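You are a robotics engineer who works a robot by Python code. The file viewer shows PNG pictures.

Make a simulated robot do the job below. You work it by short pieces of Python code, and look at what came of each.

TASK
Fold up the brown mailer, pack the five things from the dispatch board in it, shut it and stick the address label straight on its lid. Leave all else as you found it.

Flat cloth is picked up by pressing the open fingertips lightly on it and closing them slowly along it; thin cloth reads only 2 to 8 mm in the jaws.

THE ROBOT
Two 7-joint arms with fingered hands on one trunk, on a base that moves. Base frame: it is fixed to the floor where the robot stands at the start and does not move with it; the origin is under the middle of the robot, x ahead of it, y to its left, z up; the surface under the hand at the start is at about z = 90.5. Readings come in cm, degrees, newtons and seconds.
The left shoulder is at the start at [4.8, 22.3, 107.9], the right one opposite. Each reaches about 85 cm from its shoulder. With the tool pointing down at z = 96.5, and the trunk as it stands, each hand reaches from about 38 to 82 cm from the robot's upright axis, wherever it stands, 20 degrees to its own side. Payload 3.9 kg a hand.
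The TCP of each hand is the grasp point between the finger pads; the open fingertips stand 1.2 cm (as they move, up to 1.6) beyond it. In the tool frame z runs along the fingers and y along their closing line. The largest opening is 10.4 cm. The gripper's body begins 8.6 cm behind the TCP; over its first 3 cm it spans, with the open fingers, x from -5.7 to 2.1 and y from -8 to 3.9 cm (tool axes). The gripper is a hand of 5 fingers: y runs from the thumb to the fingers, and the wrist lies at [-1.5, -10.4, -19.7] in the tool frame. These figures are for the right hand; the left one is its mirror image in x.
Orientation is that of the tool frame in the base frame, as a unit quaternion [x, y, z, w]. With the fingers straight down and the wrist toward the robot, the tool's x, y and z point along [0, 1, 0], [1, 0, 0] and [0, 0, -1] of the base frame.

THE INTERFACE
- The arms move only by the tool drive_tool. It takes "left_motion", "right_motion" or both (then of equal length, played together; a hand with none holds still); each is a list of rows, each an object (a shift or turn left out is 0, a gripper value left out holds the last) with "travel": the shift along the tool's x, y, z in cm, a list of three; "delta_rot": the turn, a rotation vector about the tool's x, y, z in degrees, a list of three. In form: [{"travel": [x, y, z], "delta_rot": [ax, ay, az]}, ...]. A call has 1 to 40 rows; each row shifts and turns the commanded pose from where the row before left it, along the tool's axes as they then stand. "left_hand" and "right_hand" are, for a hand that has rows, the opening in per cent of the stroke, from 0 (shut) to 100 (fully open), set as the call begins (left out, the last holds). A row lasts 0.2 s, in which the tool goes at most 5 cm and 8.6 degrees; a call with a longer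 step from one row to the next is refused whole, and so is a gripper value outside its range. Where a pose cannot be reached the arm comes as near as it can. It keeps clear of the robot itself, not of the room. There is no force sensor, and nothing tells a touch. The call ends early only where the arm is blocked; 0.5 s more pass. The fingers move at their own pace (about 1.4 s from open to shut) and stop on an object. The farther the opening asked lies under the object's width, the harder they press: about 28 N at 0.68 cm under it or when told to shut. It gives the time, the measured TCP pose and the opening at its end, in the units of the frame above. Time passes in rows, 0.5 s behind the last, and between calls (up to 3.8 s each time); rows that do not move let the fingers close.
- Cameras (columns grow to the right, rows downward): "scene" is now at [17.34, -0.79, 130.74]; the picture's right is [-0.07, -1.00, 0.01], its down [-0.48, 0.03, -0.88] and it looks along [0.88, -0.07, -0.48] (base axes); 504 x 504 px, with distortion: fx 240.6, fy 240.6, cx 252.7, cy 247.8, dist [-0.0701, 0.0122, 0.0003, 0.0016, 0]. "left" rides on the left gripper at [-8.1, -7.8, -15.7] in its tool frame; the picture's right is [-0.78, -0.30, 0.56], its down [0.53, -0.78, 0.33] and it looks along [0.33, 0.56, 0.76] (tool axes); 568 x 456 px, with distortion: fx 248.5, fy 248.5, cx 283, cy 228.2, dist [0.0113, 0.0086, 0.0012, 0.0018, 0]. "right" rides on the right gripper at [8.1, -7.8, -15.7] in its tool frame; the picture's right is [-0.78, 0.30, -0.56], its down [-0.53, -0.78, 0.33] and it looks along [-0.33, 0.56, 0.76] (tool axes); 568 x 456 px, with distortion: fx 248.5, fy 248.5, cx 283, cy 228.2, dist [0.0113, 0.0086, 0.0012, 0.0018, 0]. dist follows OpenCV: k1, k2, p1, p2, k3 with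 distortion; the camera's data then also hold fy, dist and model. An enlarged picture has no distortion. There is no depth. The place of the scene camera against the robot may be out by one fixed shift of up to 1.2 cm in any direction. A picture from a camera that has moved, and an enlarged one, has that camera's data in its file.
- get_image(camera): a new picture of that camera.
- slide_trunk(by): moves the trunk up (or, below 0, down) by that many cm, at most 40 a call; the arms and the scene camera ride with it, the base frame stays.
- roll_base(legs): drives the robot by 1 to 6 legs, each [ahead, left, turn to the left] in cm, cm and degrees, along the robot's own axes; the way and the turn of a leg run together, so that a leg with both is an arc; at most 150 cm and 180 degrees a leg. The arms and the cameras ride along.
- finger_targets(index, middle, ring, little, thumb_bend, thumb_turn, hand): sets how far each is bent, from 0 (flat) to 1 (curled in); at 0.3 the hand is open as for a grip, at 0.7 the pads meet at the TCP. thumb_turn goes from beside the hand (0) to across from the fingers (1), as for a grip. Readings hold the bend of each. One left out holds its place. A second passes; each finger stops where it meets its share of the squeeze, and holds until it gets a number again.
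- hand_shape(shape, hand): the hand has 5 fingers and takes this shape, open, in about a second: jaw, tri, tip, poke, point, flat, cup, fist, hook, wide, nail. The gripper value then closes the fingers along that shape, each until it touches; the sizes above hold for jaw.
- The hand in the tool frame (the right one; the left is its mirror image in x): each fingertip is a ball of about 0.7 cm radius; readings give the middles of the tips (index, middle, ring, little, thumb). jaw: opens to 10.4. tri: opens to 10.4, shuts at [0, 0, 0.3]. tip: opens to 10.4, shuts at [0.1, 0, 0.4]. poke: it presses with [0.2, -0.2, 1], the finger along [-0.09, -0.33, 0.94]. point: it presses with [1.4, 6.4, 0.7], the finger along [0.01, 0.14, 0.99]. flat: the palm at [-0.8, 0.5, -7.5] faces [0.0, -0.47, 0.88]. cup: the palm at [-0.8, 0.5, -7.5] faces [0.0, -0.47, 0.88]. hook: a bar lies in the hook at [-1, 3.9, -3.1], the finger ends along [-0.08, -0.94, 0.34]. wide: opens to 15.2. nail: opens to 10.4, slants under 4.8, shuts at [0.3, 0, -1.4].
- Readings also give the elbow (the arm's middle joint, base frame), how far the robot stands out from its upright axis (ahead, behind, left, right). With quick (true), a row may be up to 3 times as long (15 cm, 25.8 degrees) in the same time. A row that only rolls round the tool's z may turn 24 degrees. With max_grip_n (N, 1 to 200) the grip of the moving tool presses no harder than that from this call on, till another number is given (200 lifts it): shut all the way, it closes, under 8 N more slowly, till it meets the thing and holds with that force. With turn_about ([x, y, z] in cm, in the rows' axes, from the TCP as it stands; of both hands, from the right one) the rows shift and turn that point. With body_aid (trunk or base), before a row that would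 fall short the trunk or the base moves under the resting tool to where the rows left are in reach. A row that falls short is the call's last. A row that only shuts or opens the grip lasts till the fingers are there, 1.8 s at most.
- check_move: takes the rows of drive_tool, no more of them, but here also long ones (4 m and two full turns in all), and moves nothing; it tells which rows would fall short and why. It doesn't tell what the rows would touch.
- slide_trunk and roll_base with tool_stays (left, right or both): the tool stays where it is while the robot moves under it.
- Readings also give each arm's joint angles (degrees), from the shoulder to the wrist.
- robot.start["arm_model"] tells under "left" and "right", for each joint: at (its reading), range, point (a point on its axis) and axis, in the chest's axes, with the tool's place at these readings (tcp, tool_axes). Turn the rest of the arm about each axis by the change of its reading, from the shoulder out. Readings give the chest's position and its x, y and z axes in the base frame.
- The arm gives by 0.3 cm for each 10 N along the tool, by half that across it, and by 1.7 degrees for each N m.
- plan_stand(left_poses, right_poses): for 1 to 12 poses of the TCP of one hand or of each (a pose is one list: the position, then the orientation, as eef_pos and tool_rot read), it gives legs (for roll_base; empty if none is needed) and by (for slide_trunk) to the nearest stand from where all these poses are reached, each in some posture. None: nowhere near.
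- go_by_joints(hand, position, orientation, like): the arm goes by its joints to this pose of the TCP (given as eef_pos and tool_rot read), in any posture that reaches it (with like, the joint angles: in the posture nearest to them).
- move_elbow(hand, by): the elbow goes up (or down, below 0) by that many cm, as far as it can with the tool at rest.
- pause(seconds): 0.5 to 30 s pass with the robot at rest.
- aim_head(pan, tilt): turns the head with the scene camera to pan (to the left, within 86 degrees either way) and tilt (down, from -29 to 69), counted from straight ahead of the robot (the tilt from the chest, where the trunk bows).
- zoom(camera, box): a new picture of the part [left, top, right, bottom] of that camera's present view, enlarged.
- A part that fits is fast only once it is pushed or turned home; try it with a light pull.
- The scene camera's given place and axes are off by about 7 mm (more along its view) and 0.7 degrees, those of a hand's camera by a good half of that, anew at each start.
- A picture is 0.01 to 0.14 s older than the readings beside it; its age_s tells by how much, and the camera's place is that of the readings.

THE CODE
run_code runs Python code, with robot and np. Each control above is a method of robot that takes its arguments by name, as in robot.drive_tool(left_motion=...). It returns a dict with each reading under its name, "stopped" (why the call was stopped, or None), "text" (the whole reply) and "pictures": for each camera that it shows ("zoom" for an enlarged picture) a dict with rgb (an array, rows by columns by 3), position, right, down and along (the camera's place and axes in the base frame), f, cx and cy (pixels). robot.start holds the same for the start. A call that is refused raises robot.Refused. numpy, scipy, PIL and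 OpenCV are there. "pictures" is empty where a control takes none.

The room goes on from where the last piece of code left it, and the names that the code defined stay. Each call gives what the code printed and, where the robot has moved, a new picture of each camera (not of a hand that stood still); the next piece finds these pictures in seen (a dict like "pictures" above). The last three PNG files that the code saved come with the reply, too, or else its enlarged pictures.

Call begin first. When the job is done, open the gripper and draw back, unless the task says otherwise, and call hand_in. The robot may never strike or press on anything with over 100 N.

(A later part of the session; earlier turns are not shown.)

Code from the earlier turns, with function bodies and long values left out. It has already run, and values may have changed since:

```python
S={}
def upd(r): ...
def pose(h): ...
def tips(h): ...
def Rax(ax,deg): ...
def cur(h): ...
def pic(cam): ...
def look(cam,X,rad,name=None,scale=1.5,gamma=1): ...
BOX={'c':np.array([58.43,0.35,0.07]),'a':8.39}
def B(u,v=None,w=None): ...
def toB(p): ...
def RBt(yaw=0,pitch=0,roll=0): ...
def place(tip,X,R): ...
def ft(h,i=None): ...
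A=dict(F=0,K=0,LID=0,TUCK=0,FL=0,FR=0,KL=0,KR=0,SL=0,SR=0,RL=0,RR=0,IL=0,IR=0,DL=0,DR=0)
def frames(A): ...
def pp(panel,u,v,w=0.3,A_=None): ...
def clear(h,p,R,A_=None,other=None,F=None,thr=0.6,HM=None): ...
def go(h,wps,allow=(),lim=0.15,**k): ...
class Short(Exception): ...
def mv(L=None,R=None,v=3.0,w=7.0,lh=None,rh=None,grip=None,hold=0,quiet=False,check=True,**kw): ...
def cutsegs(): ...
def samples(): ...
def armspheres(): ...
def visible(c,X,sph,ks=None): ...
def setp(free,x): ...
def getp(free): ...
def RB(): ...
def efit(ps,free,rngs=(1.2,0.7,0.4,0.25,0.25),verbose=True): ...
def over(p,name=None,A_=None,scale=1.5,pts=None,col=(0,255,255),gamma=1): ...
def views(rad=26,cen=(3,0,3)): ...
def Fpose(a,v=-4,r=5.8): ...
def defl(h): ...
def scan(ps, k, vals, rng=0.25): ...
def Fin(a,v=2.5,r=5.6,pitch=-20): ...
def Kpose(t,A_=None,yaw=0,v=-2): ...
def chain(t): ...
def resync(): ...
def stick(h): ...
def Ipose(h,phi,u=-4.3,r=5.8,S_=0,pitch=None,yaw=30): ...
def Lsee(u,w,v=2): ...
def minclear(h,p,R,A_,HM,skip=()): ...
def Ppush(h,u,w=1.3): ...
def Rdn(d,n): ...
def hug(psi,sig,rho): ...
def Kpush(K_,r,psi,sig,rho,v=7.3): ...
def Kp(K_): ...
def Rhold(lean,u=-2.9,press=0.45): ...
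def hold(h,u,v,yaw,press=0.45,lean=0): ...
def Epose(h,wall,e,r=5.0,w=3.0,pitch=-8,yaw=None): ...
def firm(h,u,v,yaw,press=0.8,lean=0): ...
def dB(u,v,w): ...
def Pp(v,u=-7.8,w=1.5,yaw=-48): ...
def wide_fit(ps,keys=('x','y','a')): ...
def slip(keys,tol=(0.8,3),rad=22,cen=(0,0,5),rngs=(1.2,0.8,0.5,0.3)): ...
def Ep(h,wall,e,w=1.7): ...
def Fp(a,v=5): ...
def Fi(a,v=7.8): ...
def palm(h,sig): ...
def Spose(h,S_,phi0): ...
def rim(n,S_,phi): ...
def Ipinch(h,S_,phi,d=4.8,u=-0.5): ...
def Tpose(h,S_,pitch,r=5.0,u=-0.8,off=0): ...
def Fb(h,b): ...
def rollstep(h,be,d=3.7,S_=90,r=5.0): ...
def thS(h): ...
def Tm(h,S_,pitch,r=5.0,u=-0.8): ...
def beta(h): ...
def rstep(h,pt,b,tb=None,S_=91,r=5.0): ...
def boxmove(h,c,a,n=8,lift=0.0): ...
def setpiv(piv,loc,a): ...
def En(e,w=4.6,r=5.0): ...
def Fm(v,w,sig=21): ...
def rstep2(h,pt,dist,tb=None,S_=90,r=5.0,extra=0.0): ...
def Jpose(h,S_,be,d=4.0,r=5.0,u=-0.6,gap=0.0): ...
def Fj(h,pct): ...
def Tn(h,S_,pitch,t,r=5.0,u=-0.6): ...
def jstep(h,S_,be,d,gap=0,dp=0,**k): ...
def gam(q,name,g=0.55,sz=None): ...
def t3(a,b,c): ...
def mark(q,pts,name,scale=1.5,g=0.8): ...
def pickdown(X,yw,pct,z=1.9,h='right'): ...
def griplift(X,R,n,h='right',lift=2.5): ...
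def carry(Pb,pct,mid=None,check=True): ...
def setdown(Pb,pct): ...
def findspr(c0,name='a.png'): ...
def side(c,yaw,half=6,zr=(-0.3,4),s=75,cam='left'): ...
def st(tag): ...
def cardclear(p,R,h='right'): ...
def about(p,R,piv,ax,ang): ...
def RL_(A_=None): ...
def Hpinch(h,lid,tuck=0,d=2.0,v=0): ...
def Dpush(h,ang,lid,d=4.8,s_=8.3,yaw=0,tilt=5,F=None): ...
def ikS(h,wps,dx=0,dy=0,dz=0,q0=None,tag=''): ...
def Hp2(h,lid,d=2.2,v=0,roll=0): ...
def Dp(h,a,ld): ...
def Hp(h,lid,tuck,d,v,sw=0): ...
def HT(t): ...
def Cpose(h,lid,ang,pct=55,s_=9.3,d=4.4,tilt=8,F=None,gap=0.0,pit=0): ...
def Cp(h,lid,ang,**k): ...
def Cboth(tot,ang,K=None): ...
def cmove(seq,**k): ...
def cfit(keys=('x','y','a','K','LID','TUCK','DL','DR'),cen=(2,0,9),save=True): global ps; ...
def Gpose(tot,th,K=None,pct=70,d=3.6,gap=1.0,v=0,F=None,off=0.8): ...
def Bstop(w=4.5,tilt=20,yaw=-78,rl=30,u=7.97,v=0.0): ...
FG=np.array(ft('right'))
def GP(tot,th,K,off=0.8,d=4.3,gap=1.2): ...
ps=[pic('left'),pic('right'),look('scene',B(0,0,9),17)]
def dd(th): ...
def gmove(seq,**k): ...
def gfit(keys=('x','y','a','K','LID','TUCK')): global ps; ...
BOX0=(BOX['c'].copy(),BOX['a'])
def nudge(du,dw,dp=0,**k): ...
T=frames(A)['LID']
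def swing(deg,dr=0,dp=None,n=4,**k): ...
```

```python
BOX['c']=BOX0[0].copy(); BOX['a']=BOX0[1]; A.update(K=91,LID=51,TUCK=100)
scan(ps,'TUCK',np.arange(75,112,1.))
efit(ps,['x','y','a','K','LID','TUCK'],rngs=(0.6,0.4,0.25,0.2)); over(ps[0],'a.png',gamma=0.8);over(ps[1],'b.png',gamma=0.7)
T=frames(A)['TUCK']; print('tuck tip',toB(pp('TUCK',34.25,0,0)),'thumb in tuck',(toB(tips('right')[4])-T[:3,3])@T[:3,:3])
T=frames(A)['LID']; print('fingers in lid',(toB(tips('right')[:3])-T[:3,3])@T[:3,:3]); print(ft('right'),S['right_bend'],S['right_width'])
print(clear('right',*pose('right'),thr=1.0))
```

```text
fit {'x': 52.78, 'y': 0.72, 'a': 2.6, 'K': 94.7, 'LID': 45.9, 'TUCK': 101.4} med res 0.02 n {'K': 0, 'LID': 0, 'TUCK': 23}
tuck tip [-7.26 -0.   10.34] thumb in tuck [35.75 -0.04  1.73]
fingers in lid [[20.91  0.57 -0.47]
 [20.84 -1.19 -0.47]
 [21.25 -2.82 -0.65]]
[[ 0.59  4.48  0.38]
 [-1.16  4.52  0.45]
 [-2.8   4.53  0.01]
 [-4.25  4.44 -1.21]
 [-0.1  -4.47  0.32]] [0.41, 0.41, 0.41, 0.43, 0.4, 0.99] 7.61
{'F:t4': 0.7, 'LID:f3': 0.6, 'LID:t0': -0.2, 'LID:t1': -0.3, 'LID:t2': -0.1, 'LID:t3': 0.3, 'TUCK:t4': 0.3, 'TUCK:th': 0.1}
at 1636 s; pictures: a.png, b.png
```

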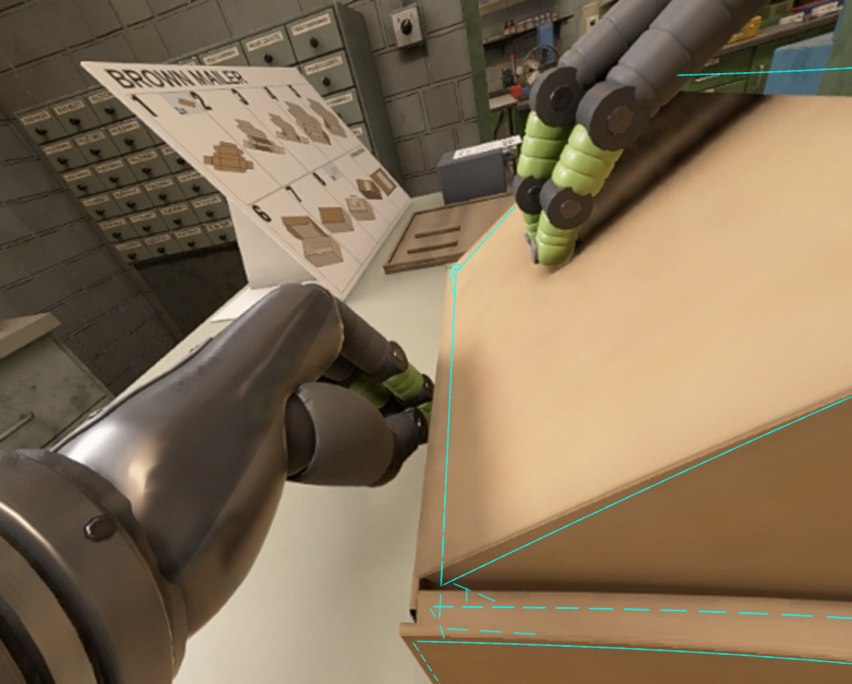

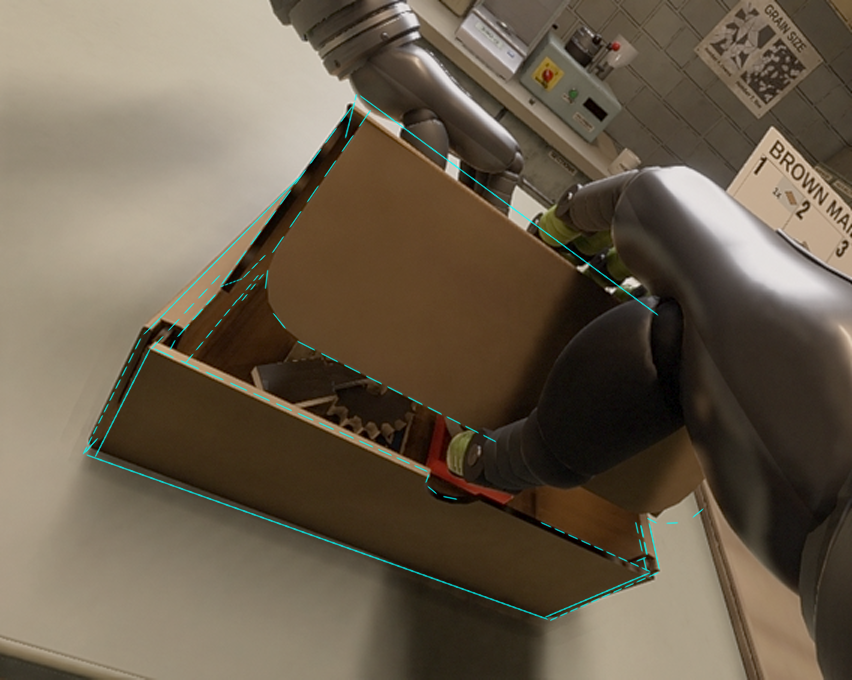

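```python
p,R=cur('right')
mv(R=[(p+dB(-1.2,0,1.0),R),(p+dB(-3.0,0,3.2),R),(p+dB(-3.8,0,6.5),R),(p+dB(-3.0,-3,11),RBt(0,0))],v=0.8,w=4)
BOX['c']=BOX0[0].copy(); BOX['a']=BOX0[1]; A.update(K=92,LID=40,TUCK=78)
ps=[pic('left'),pic('right'),look('scene',B(-2,0,9),16)]
scan(ps,'LID',np.arange(25,60,1.)); scan(ps,'TUCK',np.arange(60,105,1.)); gfit()
```

```text
right at [47.45 -2.24 21.43] err [ 0.11  0.16 -0.06] rerr 0.2 w 7.43 q [113  26 -78 113  77 -98  82]
fit {'x': 52.31, 'y': 0.53, 'a': 1.9, 'K': 105.3, 'LID': 19.5, 'TUCK': 71.8} med res 0.03 n {'K': 0, 'LID': 0, 'TUCK': 61}
tuck tip [-8.96  0.   16.56] wall top [-6.91  0.    7.45] thumb in tuck [33.34 -2.67 -4.43] ft [[-1.11, 4.29, 0.39], [-0.02, -4.41, 0.31]] [ 0.11  0.16 -0.06] stop [8.22 0.41 4.2 ]
at 1640 s; pictures: scene, right, a.png, b.png, c.png
```

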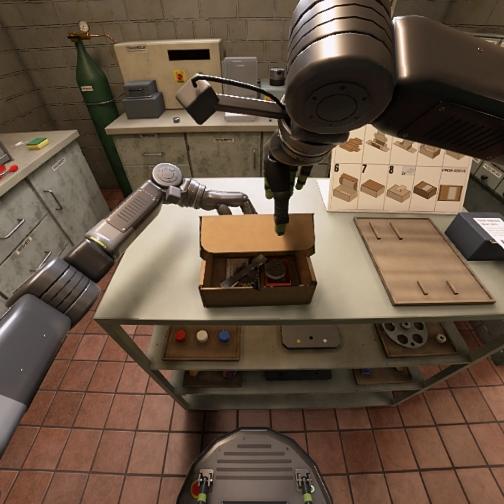

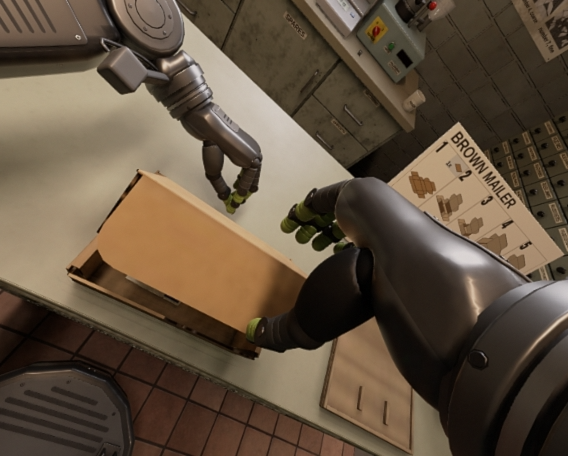

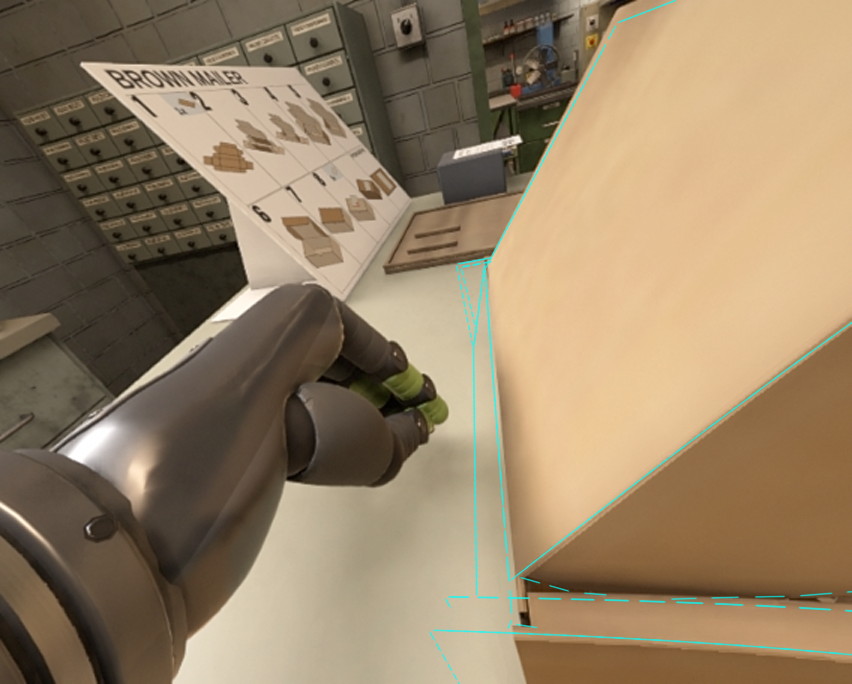

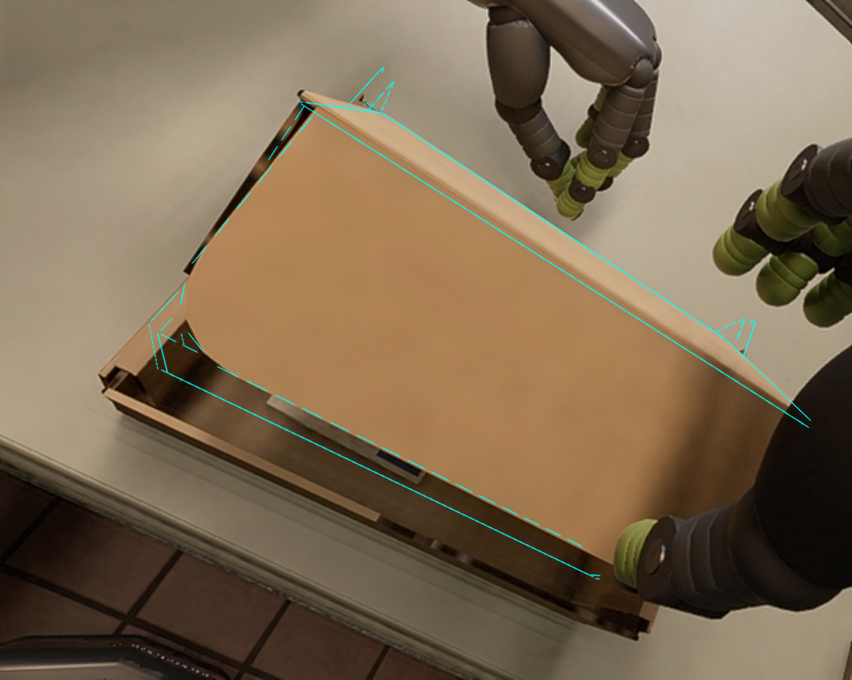

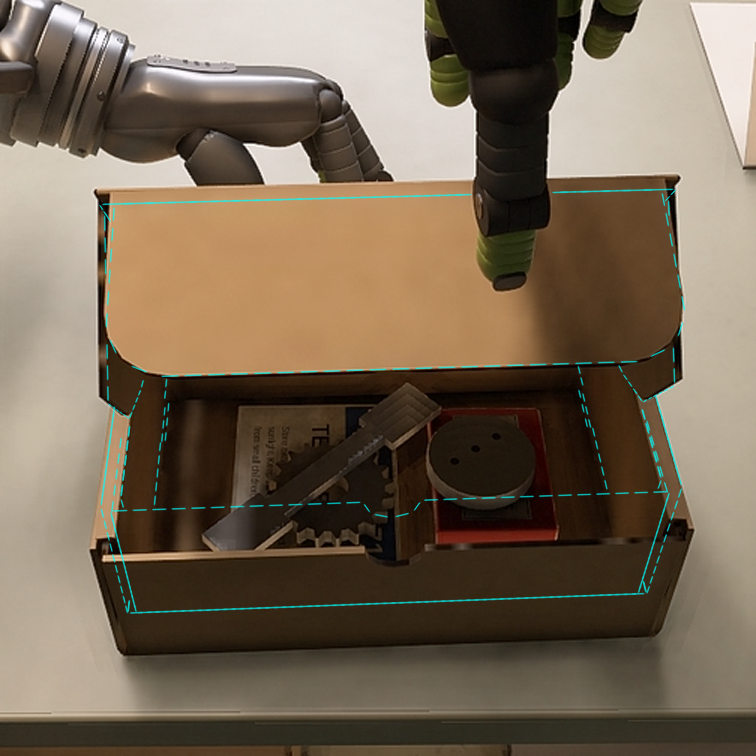

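```python
BOX['c']=BOX0[0]+[-2.8,0,0]; BOX['a']=2; A.update(K=92,LID=33,TUCK=74)
efit(ps,['x','y','a','K','LID','TUCK','F'],rngs=(1.2,0.8,0.6,0.4,0.25,0.2)); over(ps[0],'a.png',gamma=0.8);over(ps[1],'b.png',gamma=0.8);over(ps[2],'c.png',gamma=0.8); print(toB(tips('left')))
```

```text
fit {'x': 50.18, 'y': 0.52, 'a': 1.7, 'K': 94.0, 'LID': 28.4, 'TUCK': 79.5, 'F': 87.2} med res 0.02 n {'K': 0, 'LID': 0, 'TUCK': 60, 'F': 56}
[[10.35  0.4   4.2 ]
 [12.01  0.88  3.4 ]
 [13.52  0.92  3.22]
 [15.23  1.55  3.59]
 [11.17  0.85  4.1 ]]
at 1640 s; pictures: a.png, b.png, c.png
```

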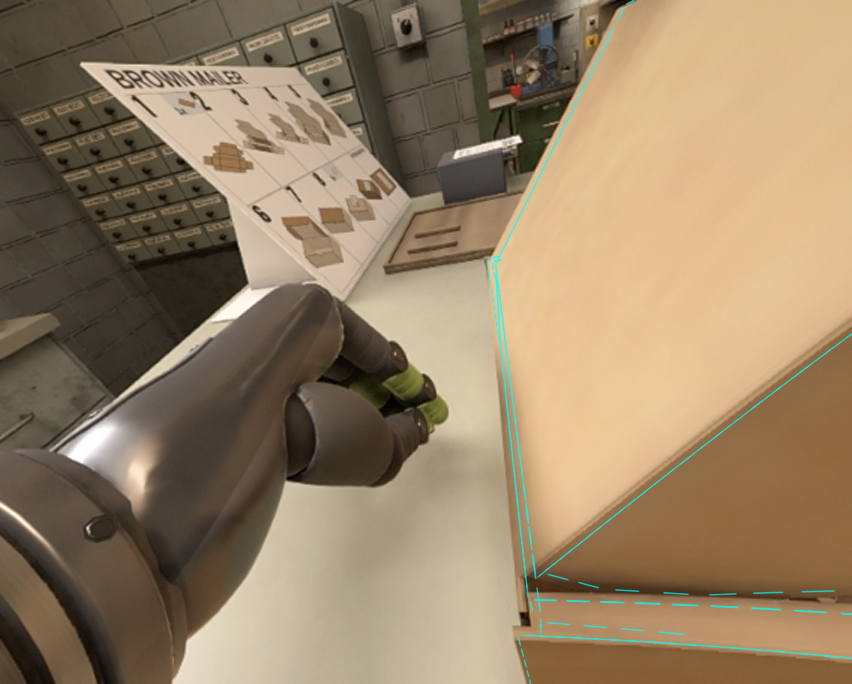

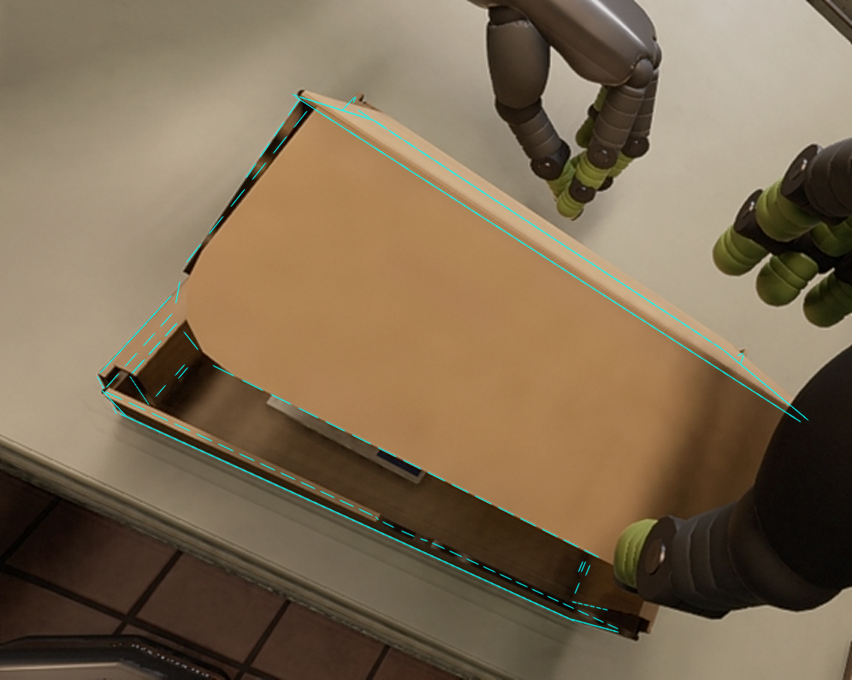

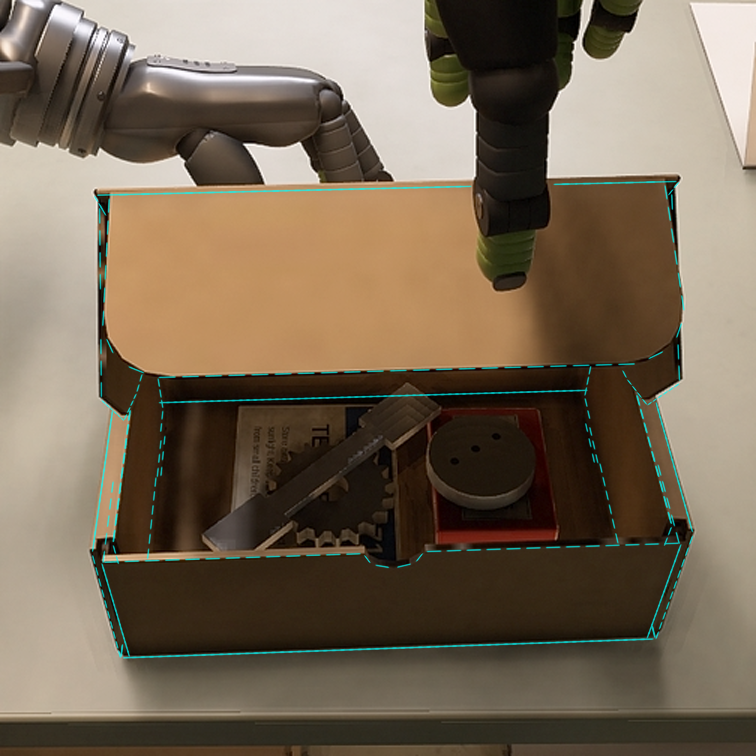

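```python
efit(ps,['x','y','a','K','LID','TUCK','F','DL','DR','SL','SR'],rngs=(0.4,0.25,0.2))
q=look('left',B(2.5,10,7.6),4.5,'a.png',scale=1.5,gamma=0.6)
q=look('scene',B(1.5,10,8),4,'b.png',scale=1.5,gamma=0.6)
q=look('scene',B(1.5,-10,8),4,'c.png',scale=1.5,gamma=0.6)
```

```text
fit {'x': 50.2, 'y': 0.5, 'a': 1.6, 'K': 92.9, 'LID': 30.2, 'TUCK': 78.2, 'F': 87.0, 'DL': 87.1, 'DR': 86.7, 'SL': 89.6, 'SR': 88.9} med res 0.02 n {'K': 0, 'LID': 0, 'TUCK': 61, 'F': 56, 'DL': 30, 'DR': 14, 'SL': 18, 'SR': 14}
at 1640 s; pictures: a.png, b.png, c.png
```

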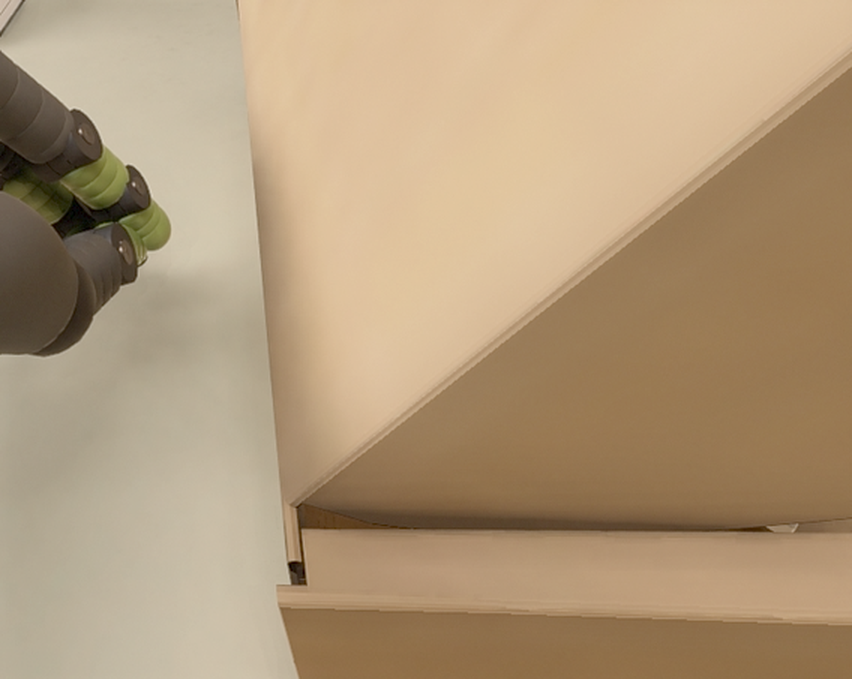

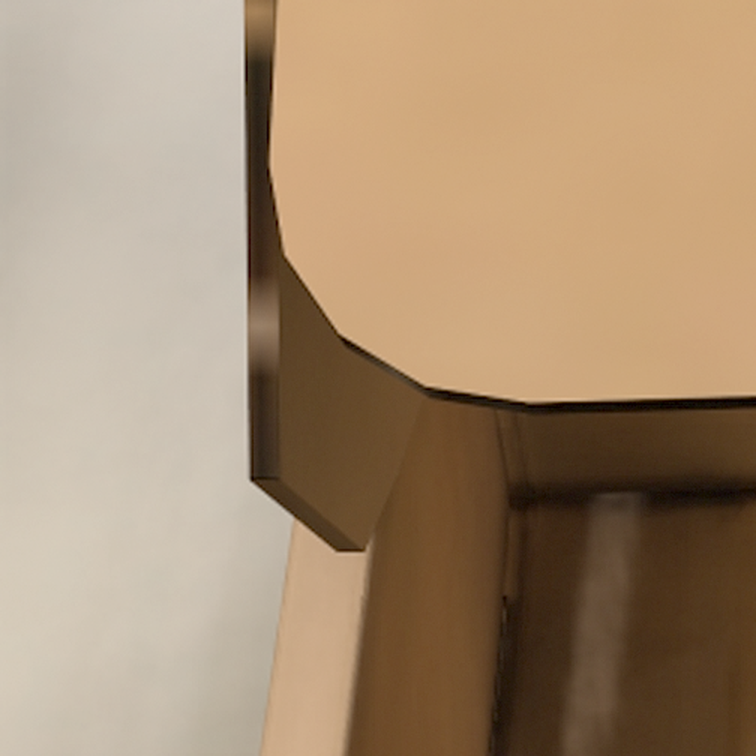

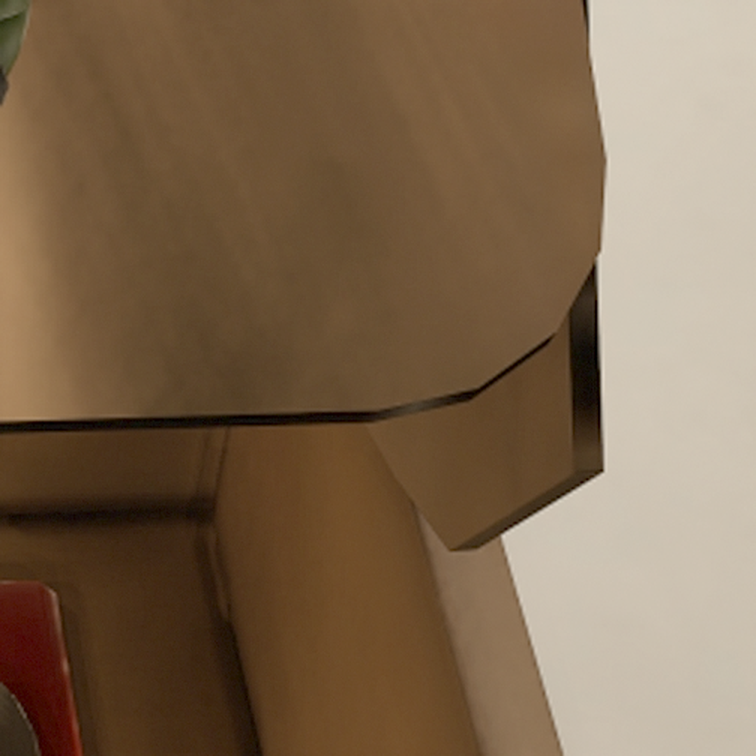

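```python
p,R=cur('right'); mv(R=[(p+[1.5,0,2],R)],rh=52,v=2,hold=3)
upd(robot.roll_base(legs=[[-2,0,0]])); resync()
A.update(SL=90,SR=89.5)
ps=[pic('left'),pic('right'),look('scene',B(-2,0,9),16)]
efit(ps,['x','y','a','K','LID','TUCK','F'],rngs=(0.8,0.6,0.4,0.25,0.2)); print(toB(tips('left')[0]))
p,R=cur('left'); d=B(7.85,0.3,4.2)-tips('left')[0]; mv(L=[(p+d,R)],v=0.5)
FG=np.array(ft('right')); print(FG.round(2).tolist())
def GP(tot,th,K,off=0.45,d=3.9,gap=-0.2): return Gpose(tot,th,K,d=d,gap=gap,v=0.2,F=FG,off=off)[0]
tot=A['K']+A['LID']; th0=A['TUCK']; K1=A['K']
P0=GP(tot,th0,K1,off=1.2,d=4.1,gap=0.8)
SEQ=[(tot,th0,K1,0.6,4.1,0.7),(128,86,92,0.5,4.05,0.6),(133,93,91.5,0.45,4.0,0.4),(138,99,91,0.45,3.9,0.1),(142,102,90.5,0.45,3.85,-0.2),(146,103,90,0.45,3.85,-0.25)]
for s in SEQ+[(158,103,90,0.45,3.85,-0.25)]:
    P=GP(*s); A_={'K':s[2],'LID':s[0]-s[2],'TUCK':s[1]}; print(s[:2],toB(P[0]+FG[[1,4]]@P[1].T).round(1).tolist(),clear('right',*P,A_,thr=0.5))
ikS('right',[P0]+[GP(*s) for s in SEQ]+[GP(158,103,90)])
go('right',[(P0[0]-P0[1][:,2]*3,P0[1]),P0],v=1.5,w=5)
gfit()
```

```text
right at [48.92 -2.3  23.37] err [ 0.08  0.1  -0.12] rerr 0.1 w 5.38 q [114  25 -77 109  78 -98  79]
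fit {'x': 50.23, 'y': 0.5, 'a': 2.0, 'K': 94.8, 'LID': 27.3, 'TUCK': 80.5, 'F': 87.0} med res 0.01 n {'K': 0, 'LID': 0, 'TUCK': 61, 'F': 59}
[8.45 0.31 4.24]
left at [58.55  1.79  4.33] err [-0.02  0.05  0.  ] rerr 0.2 w 0.0 q [ 69  20 -53  57 116 -72 -43]
[[0.57, 3.4, 0.39], [-1.13, 3.34, 0.48], [-2.68, 3.53, -0.02], [-4.24, 3.73, -1.22], [0.0, -3.48, 0.29]]
(122.11339028538602, 80.47457298661914) [[1.9, -0.9, 17.4], [-4.9, 0.2, 18.0]] {'TUCK:t4': -0.2}
(128, 86) [[1.5, -0.9, 16.5], [-5.3, 0.2, 16.4]] {'TUCK:t4': -0.3}
(133, 93) [[1.2, -0.9, 15.3], [-5.7, 0.2, 14.9]] {'LID:t0': 0.5, 'LID:t1': 0.4, 'TUCK:t4': -0.3}
(138, 99) [[1.0, -0.9, 14.0], [-5.8, 0.2, 13.5]] {'LID:t0': 0.2, 'LID:t1': 0.1, 'TUCK:t4': -0.3}
(142, 102) [[0.8, -0.9, 13.0], [-6.0, 0.2, 12.6]] {'LID:t0': -0.1, 'LID:t1': -0.2, 'LID:t2': 0.3, 'TUCK:t4': -0.3}
(146, 103) [[0.6, -0.9, 12.5], [-6.2, 0.2, 11.6]] {'LID:t0': -0.2, 'LID:t1': -0.3, 'LID:t2': 0.2, 'TUCK:t4': -0.3}
(158, 103) [[-0.3, -0.9, 11.0], [-6.8, 0.2, 8.8]] {'LID:t0': -0.2, 'LID:t1': -0.3, 'LID:t2': 0.2, 'TUCK:t4': -0.3}
 right worst 0.0 q0 [109.  20. -81. 104.  74. -95.  80.] q1 [102.  20. -96. 129.  37. -99. 105.]
  near: {'TUCK:t4': 0.4}
right at [48.59  0.67 18.68] err [ 0.02  0.03 -0.03] rerr 0.3 w 5.41 q [110  20 -82 105  74 -95  81]
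fit {'x': 50.34, 'y': 0.53, 'a': 2.1, 'K': 97.2, 'LID': 23.7, 'TUCK': 85.3} med res 0.02 n {'K': 0, 'LID': 0, 'TUCK': 64}
tuck tip [-6.79 -0.   16.25] wall top [-7.14  0.    7.45] thumb in tuck [31.87  0.22 -1.33] ft [[-1.13, 3.34, 0.48], [0.0, -3.48, 0.29]] [ 0.02  0.03 -0.03] stop [7.69 0.4  4.27]
at 1647 s; pictures: scene, right, left, a.png, b.png, c.png
```

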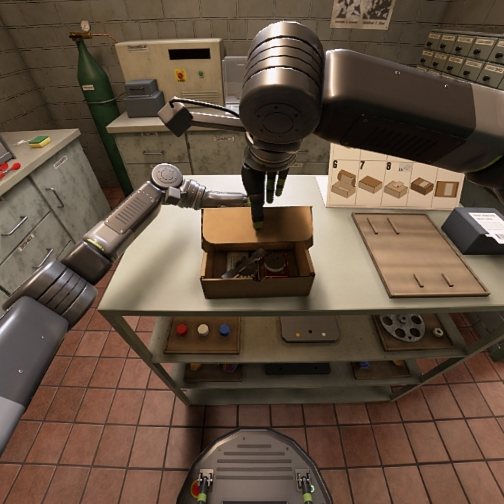

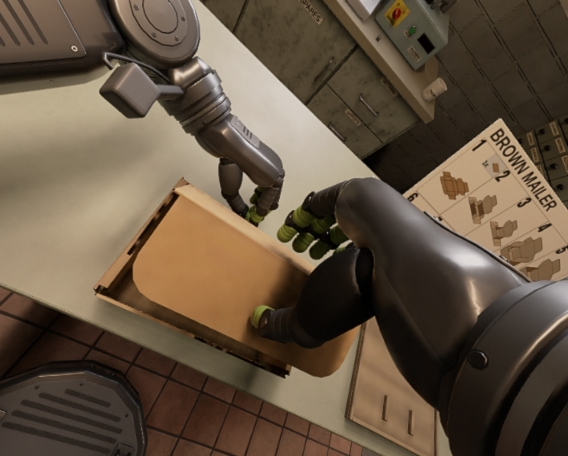

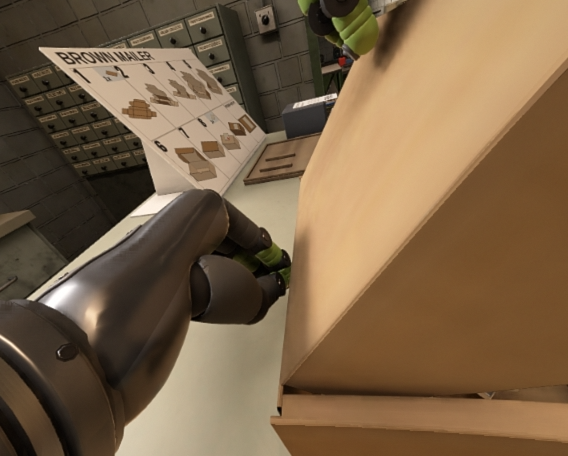

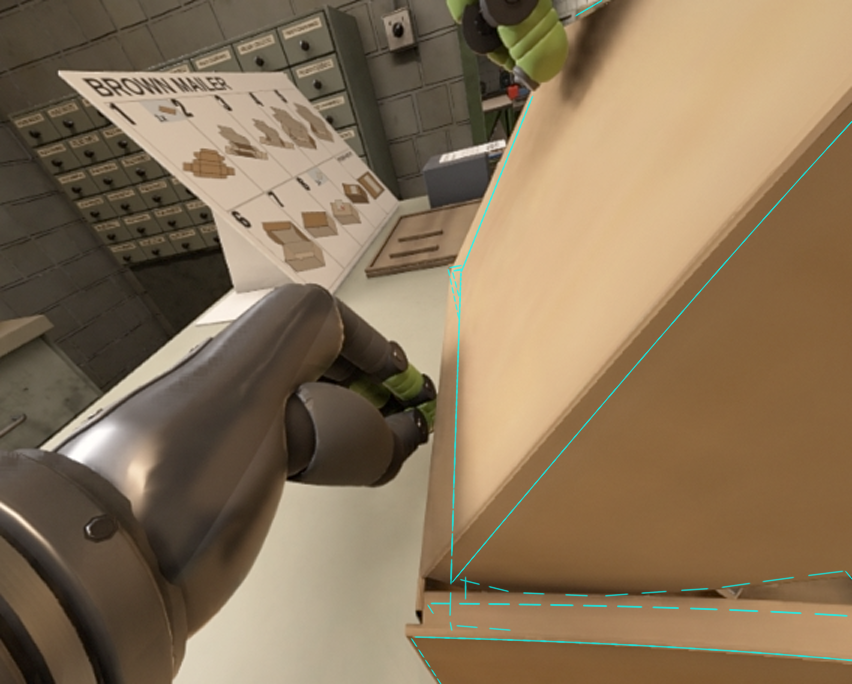

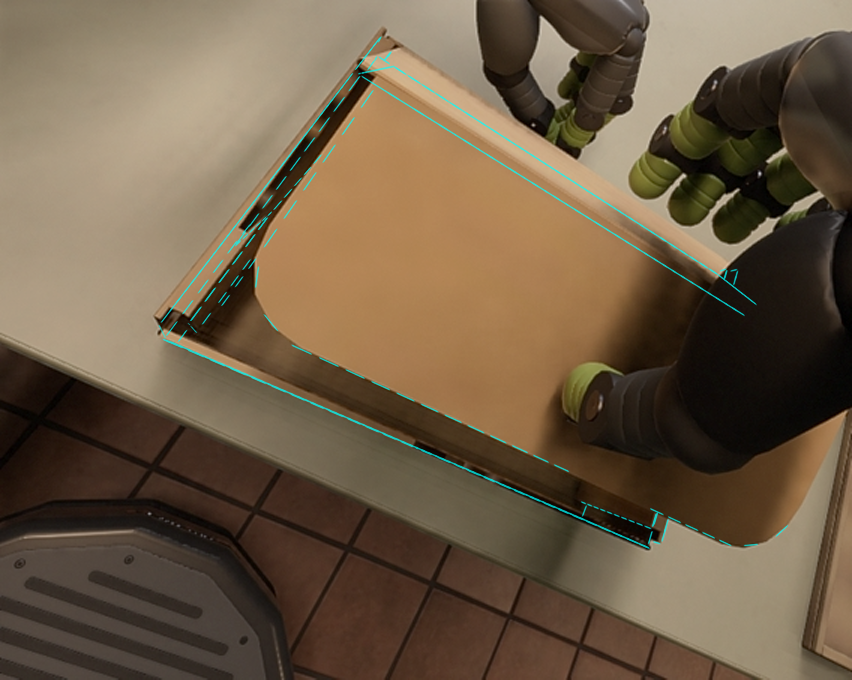

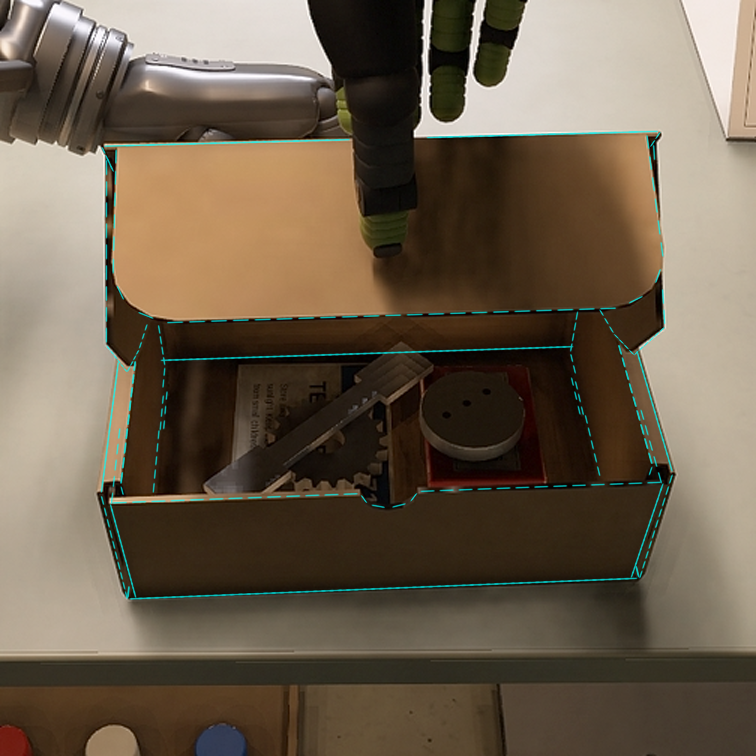

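```python
A.update(K=90,LID=33,TUCK=76); efit(ps,['x','y','a','LID','TUCK'],rngs=(0.5,0.4,0.25,0.2))
tot=A['K']+A['LID']; th0=A['TUCK']
SEQ=[(tot,th0+2,90,0.6,4.1,0.7),(128,85,90,0.5,4.05,0.6),(133,92,90,0.45,4.0,0.4),(138,98,90,0.45,3.9,0.1),(142,101,90,0.45,3.85,-0.2),(147,102,90,0.45,3.85,-0.25)]
mv(R=[GP(*s) for s in SEQ],v=0.6,w=3)
A.update(LID=56,TUCK=102); gfit(('x','y','a','LID','TUCK')); print(S['right_width'])
```

```text
fit {'x': 50.37, 'y': 0.51, 'a': 1.9, 'LID': 34.7, 'TUCK': 77.0} med res 0.03 n {'LID': 0, 'TUCK': 64}
right at [47.4   0.82 12.37] err [-0.03  0.21  0.  ] rerr 0.3 w 5.47 q [106  21 -90 120  56 -93  96]
fit {'x': 50.23, 'y': 0.56, 'a': 1.7, 'LID': 55.6, 'TUCK': 104.2} med res 0.02 n {'LID': 0, 'TUCK': 41}
tuck tip [-6.57  0.    9.02] wall top [-7.14  0.    7.45] thumb in tuck [31.95  0.22 -0.47] ft [[-1.13, 3.34, 0.48], [-0.12, -3.52, 0.37]] [-0.03  0.21  0.  ] stop [7.77 0.41 4.25]
5.47
at 1650 s; pictures: scene, right, a.png, b.png, c.png
```

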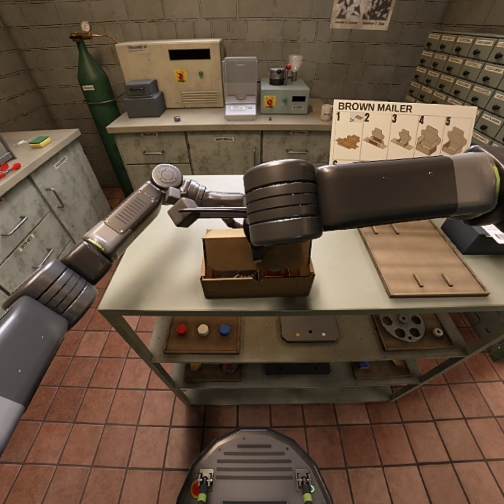

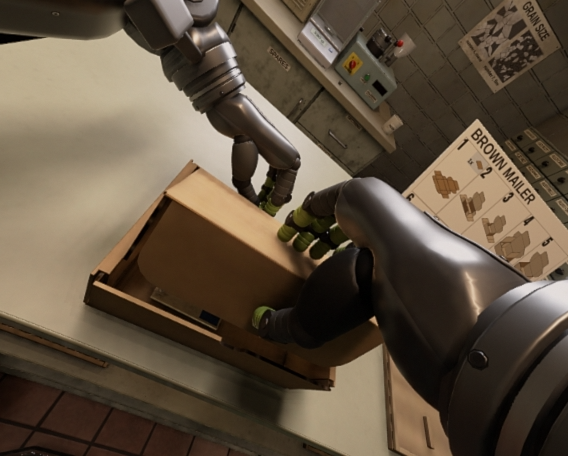

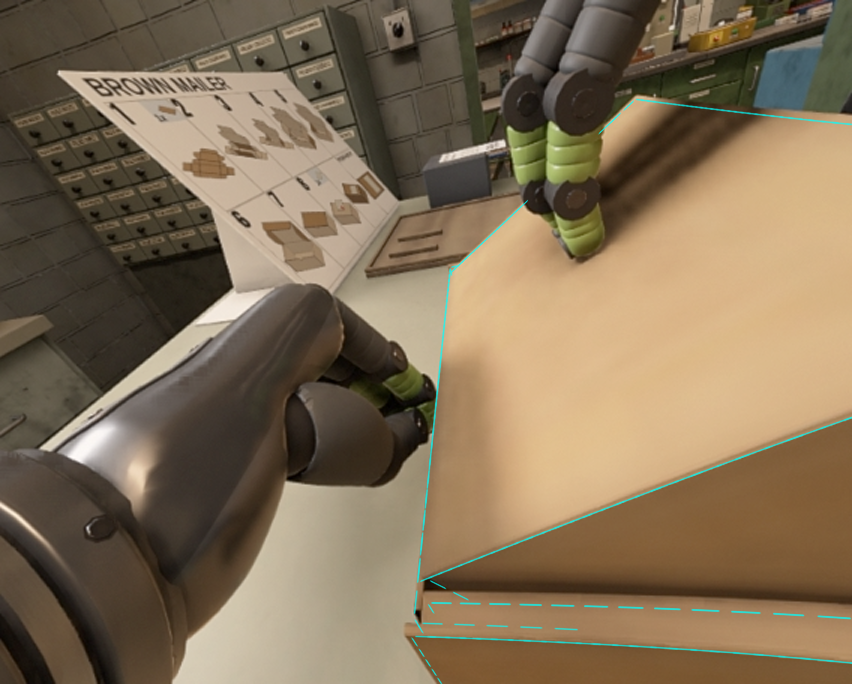

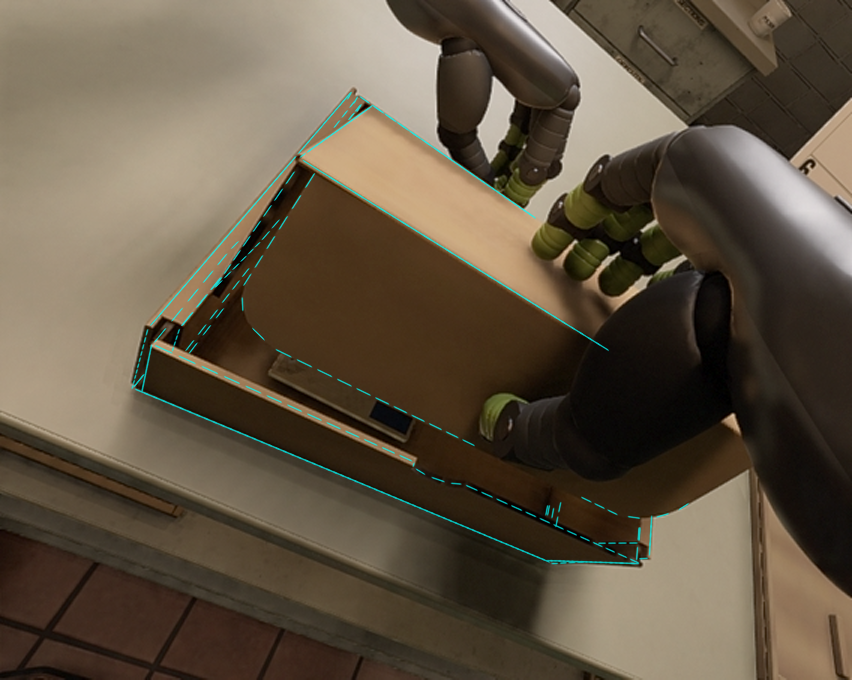

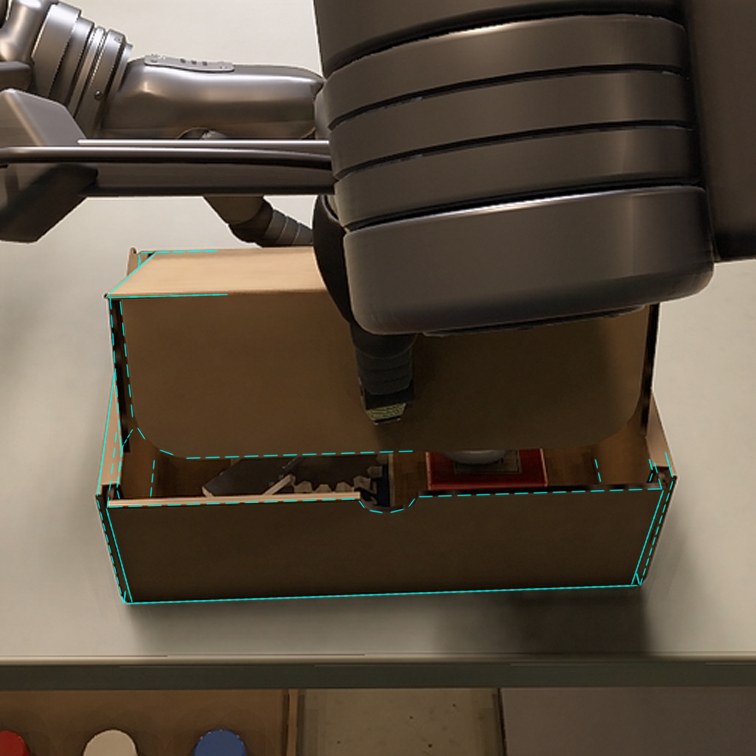

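```python
swing(13,dr=0.0,n=5)
A.update(LID=A['LID']+12.5,TUCK=104)
ps=[pic('left'),look('right',B(-4,3,9),13)]
efit(ps,['LID','TUCK'],rngs=(0.5,0.4,0.25,0.2)); over(ps[0],'a.png',gamma=0.8);over(ps[1],'b.png',gamma=0.7)
print('tuck tip',toB(pp('TUCK',34.25,0,0)),S['right_width'],ft('right')[[1,4]])
```

```text
thumb to [-6.73  0.12  8.37]
right at [46.5   0.63 10.27] err [-0.09  0.05  0.22] rerr 0.5 w 5.42 q [103  20 -98 129  37 -99 106]
fit {'LID': 64.9, 'TUCK': 100.1} med res 0.02 n {'LID': 0, 'TUCK': 18}
tuck tip [-7.11  0.    6.93] 5.42 [[-1.13  3.34  0.48]
 [-0.04 -3.49  0.33]]
at 1652 s; pictures: scene, right, a.png, b.png
```

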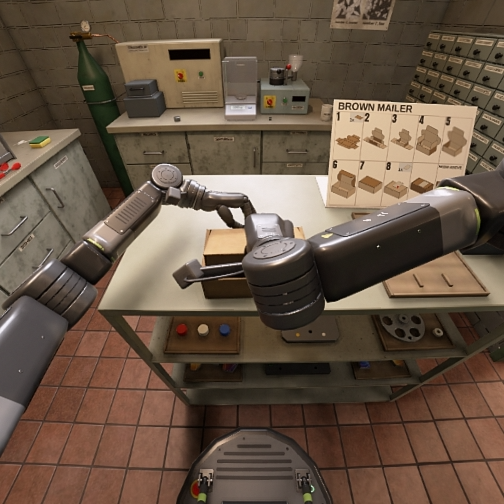

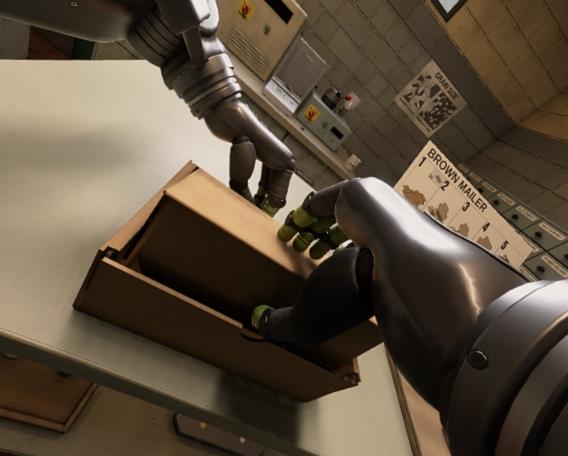

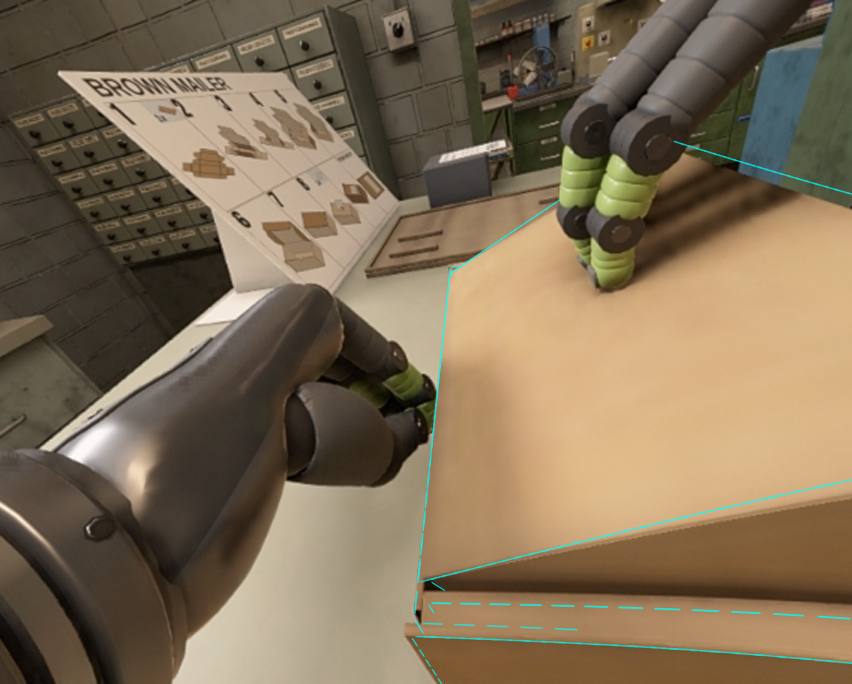

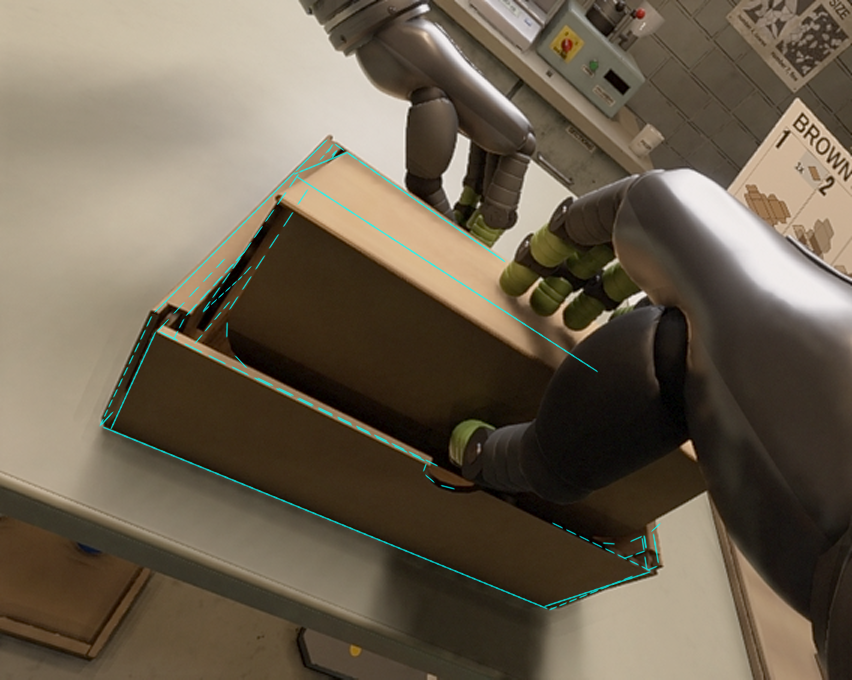

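```python
A.update(LID=68.5,TUCK=102); T=frames(A)['LID']; loc=(toB(cur('right')[0]+cur('right')[1]@FG[1])-T[:3,3])@T[:3,:3]; print(loc)
ph0=np.degrees(np.arctan2((RB().T@cur('right')[1])[0,2],-(RB().T@cur('right')[1])[2,2])); print(ph0)
def LP(tot,ph,s_,off=0.42,v=None): return place(FG[1],pp('LID',14.25+s_,loc[1] if v is None else v,-off,{'LID':tot-A['K']}),RBt(0,ph))
s0=loc[0]-14.25
W=[LP(159.5,ph0-6,s0-0.08),LP(161,ph0-14,s0-0.2),LP(163,ph0-24,s0-0.35),LP(166,-6,s0-0.5),LP(170,-8,s0-0.58),LP(174,-8,s0-0.63)]
for w_,t in zip(W,(159.5,161,163,166,170,174)): print(t,clear('right',*w_,{'LID':t-90,'TUCK':90+(180-t)*0.55},thr=0.5))
mv(R=W,v=0.7,w=4)
A.update(LID=84,TUCK=94)
ps=[pic('left'),look('right',B(-3,3,7),13),look('scene',B(-2,0,6),15)]
efit(ps,['x','y','a','LID'],rngs=(0.5,0.4,0.25,0.2)); over(ps[0],'a.png',gamma=0.8);over(ps[1],'b.png',gamma=0.7); print(ft('right'),defl('right'))
```

```text
[22.3  -0.98 -0.32]
22.757920603850597
159.5 {'LID:t0': -0.2, 'LID:t1': -0.3, 'LID:t2': 0.2, 'TUCK:t4': -0.3}
161 {'LID:t0': -0.2, 'LID:t1': -0.3, 'LID:t2': 0.2, 'TUCK:t4': -0.0}
163 {'LID:t0': -0.2, 'LID:t1': -0.3, 'LID:t2': 0.2, 'LID:t4': 0.5, 'TUCK:t4': 0.1}
166 {'LID:t0': -0.2, 'LID:t1': -0.3, 'LID:t2': 0.2, 'LID:t4': 0.1, 'TUCK:t4': -0.1}
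170 {'LID:t0': -0.2, 'LID:t1': -0.3, 'LID:t2': 0.2, 'LID:t4': 0.1, 'TUCK:t4': 0.0}
174 {'LID:t0': -0.2, 'LID:t1': -0.3, 'LID:t2': 0.2, 'LID:t4': 0.3, 'TUCK:t4': 0.4}
right at [46.55  0.56  9.87] err [-0.07 -0.04  0.07] rerr 0.5 w 5.27 q [102  21 -87 110  70 -91  86]
fit {'x': 50.21, 'y': 0.47, 'a': 1.9, 'LID': 85.8} med res 0.04 n {'LID': 0}
[[ 0.57  3.4   0.39]
 [-1.09  3.33  0.39]
 [-2.68  3.53 -0.02]
 [-4.24  3.73 -1.22]
 [ 0.   -3.36  0.32]] (array([ 0.1, -0.5, -0.1]), array([-0.07, -0.04,  0.07]))
at 1655 s; pictures: scene, right, a.png, b.png
```

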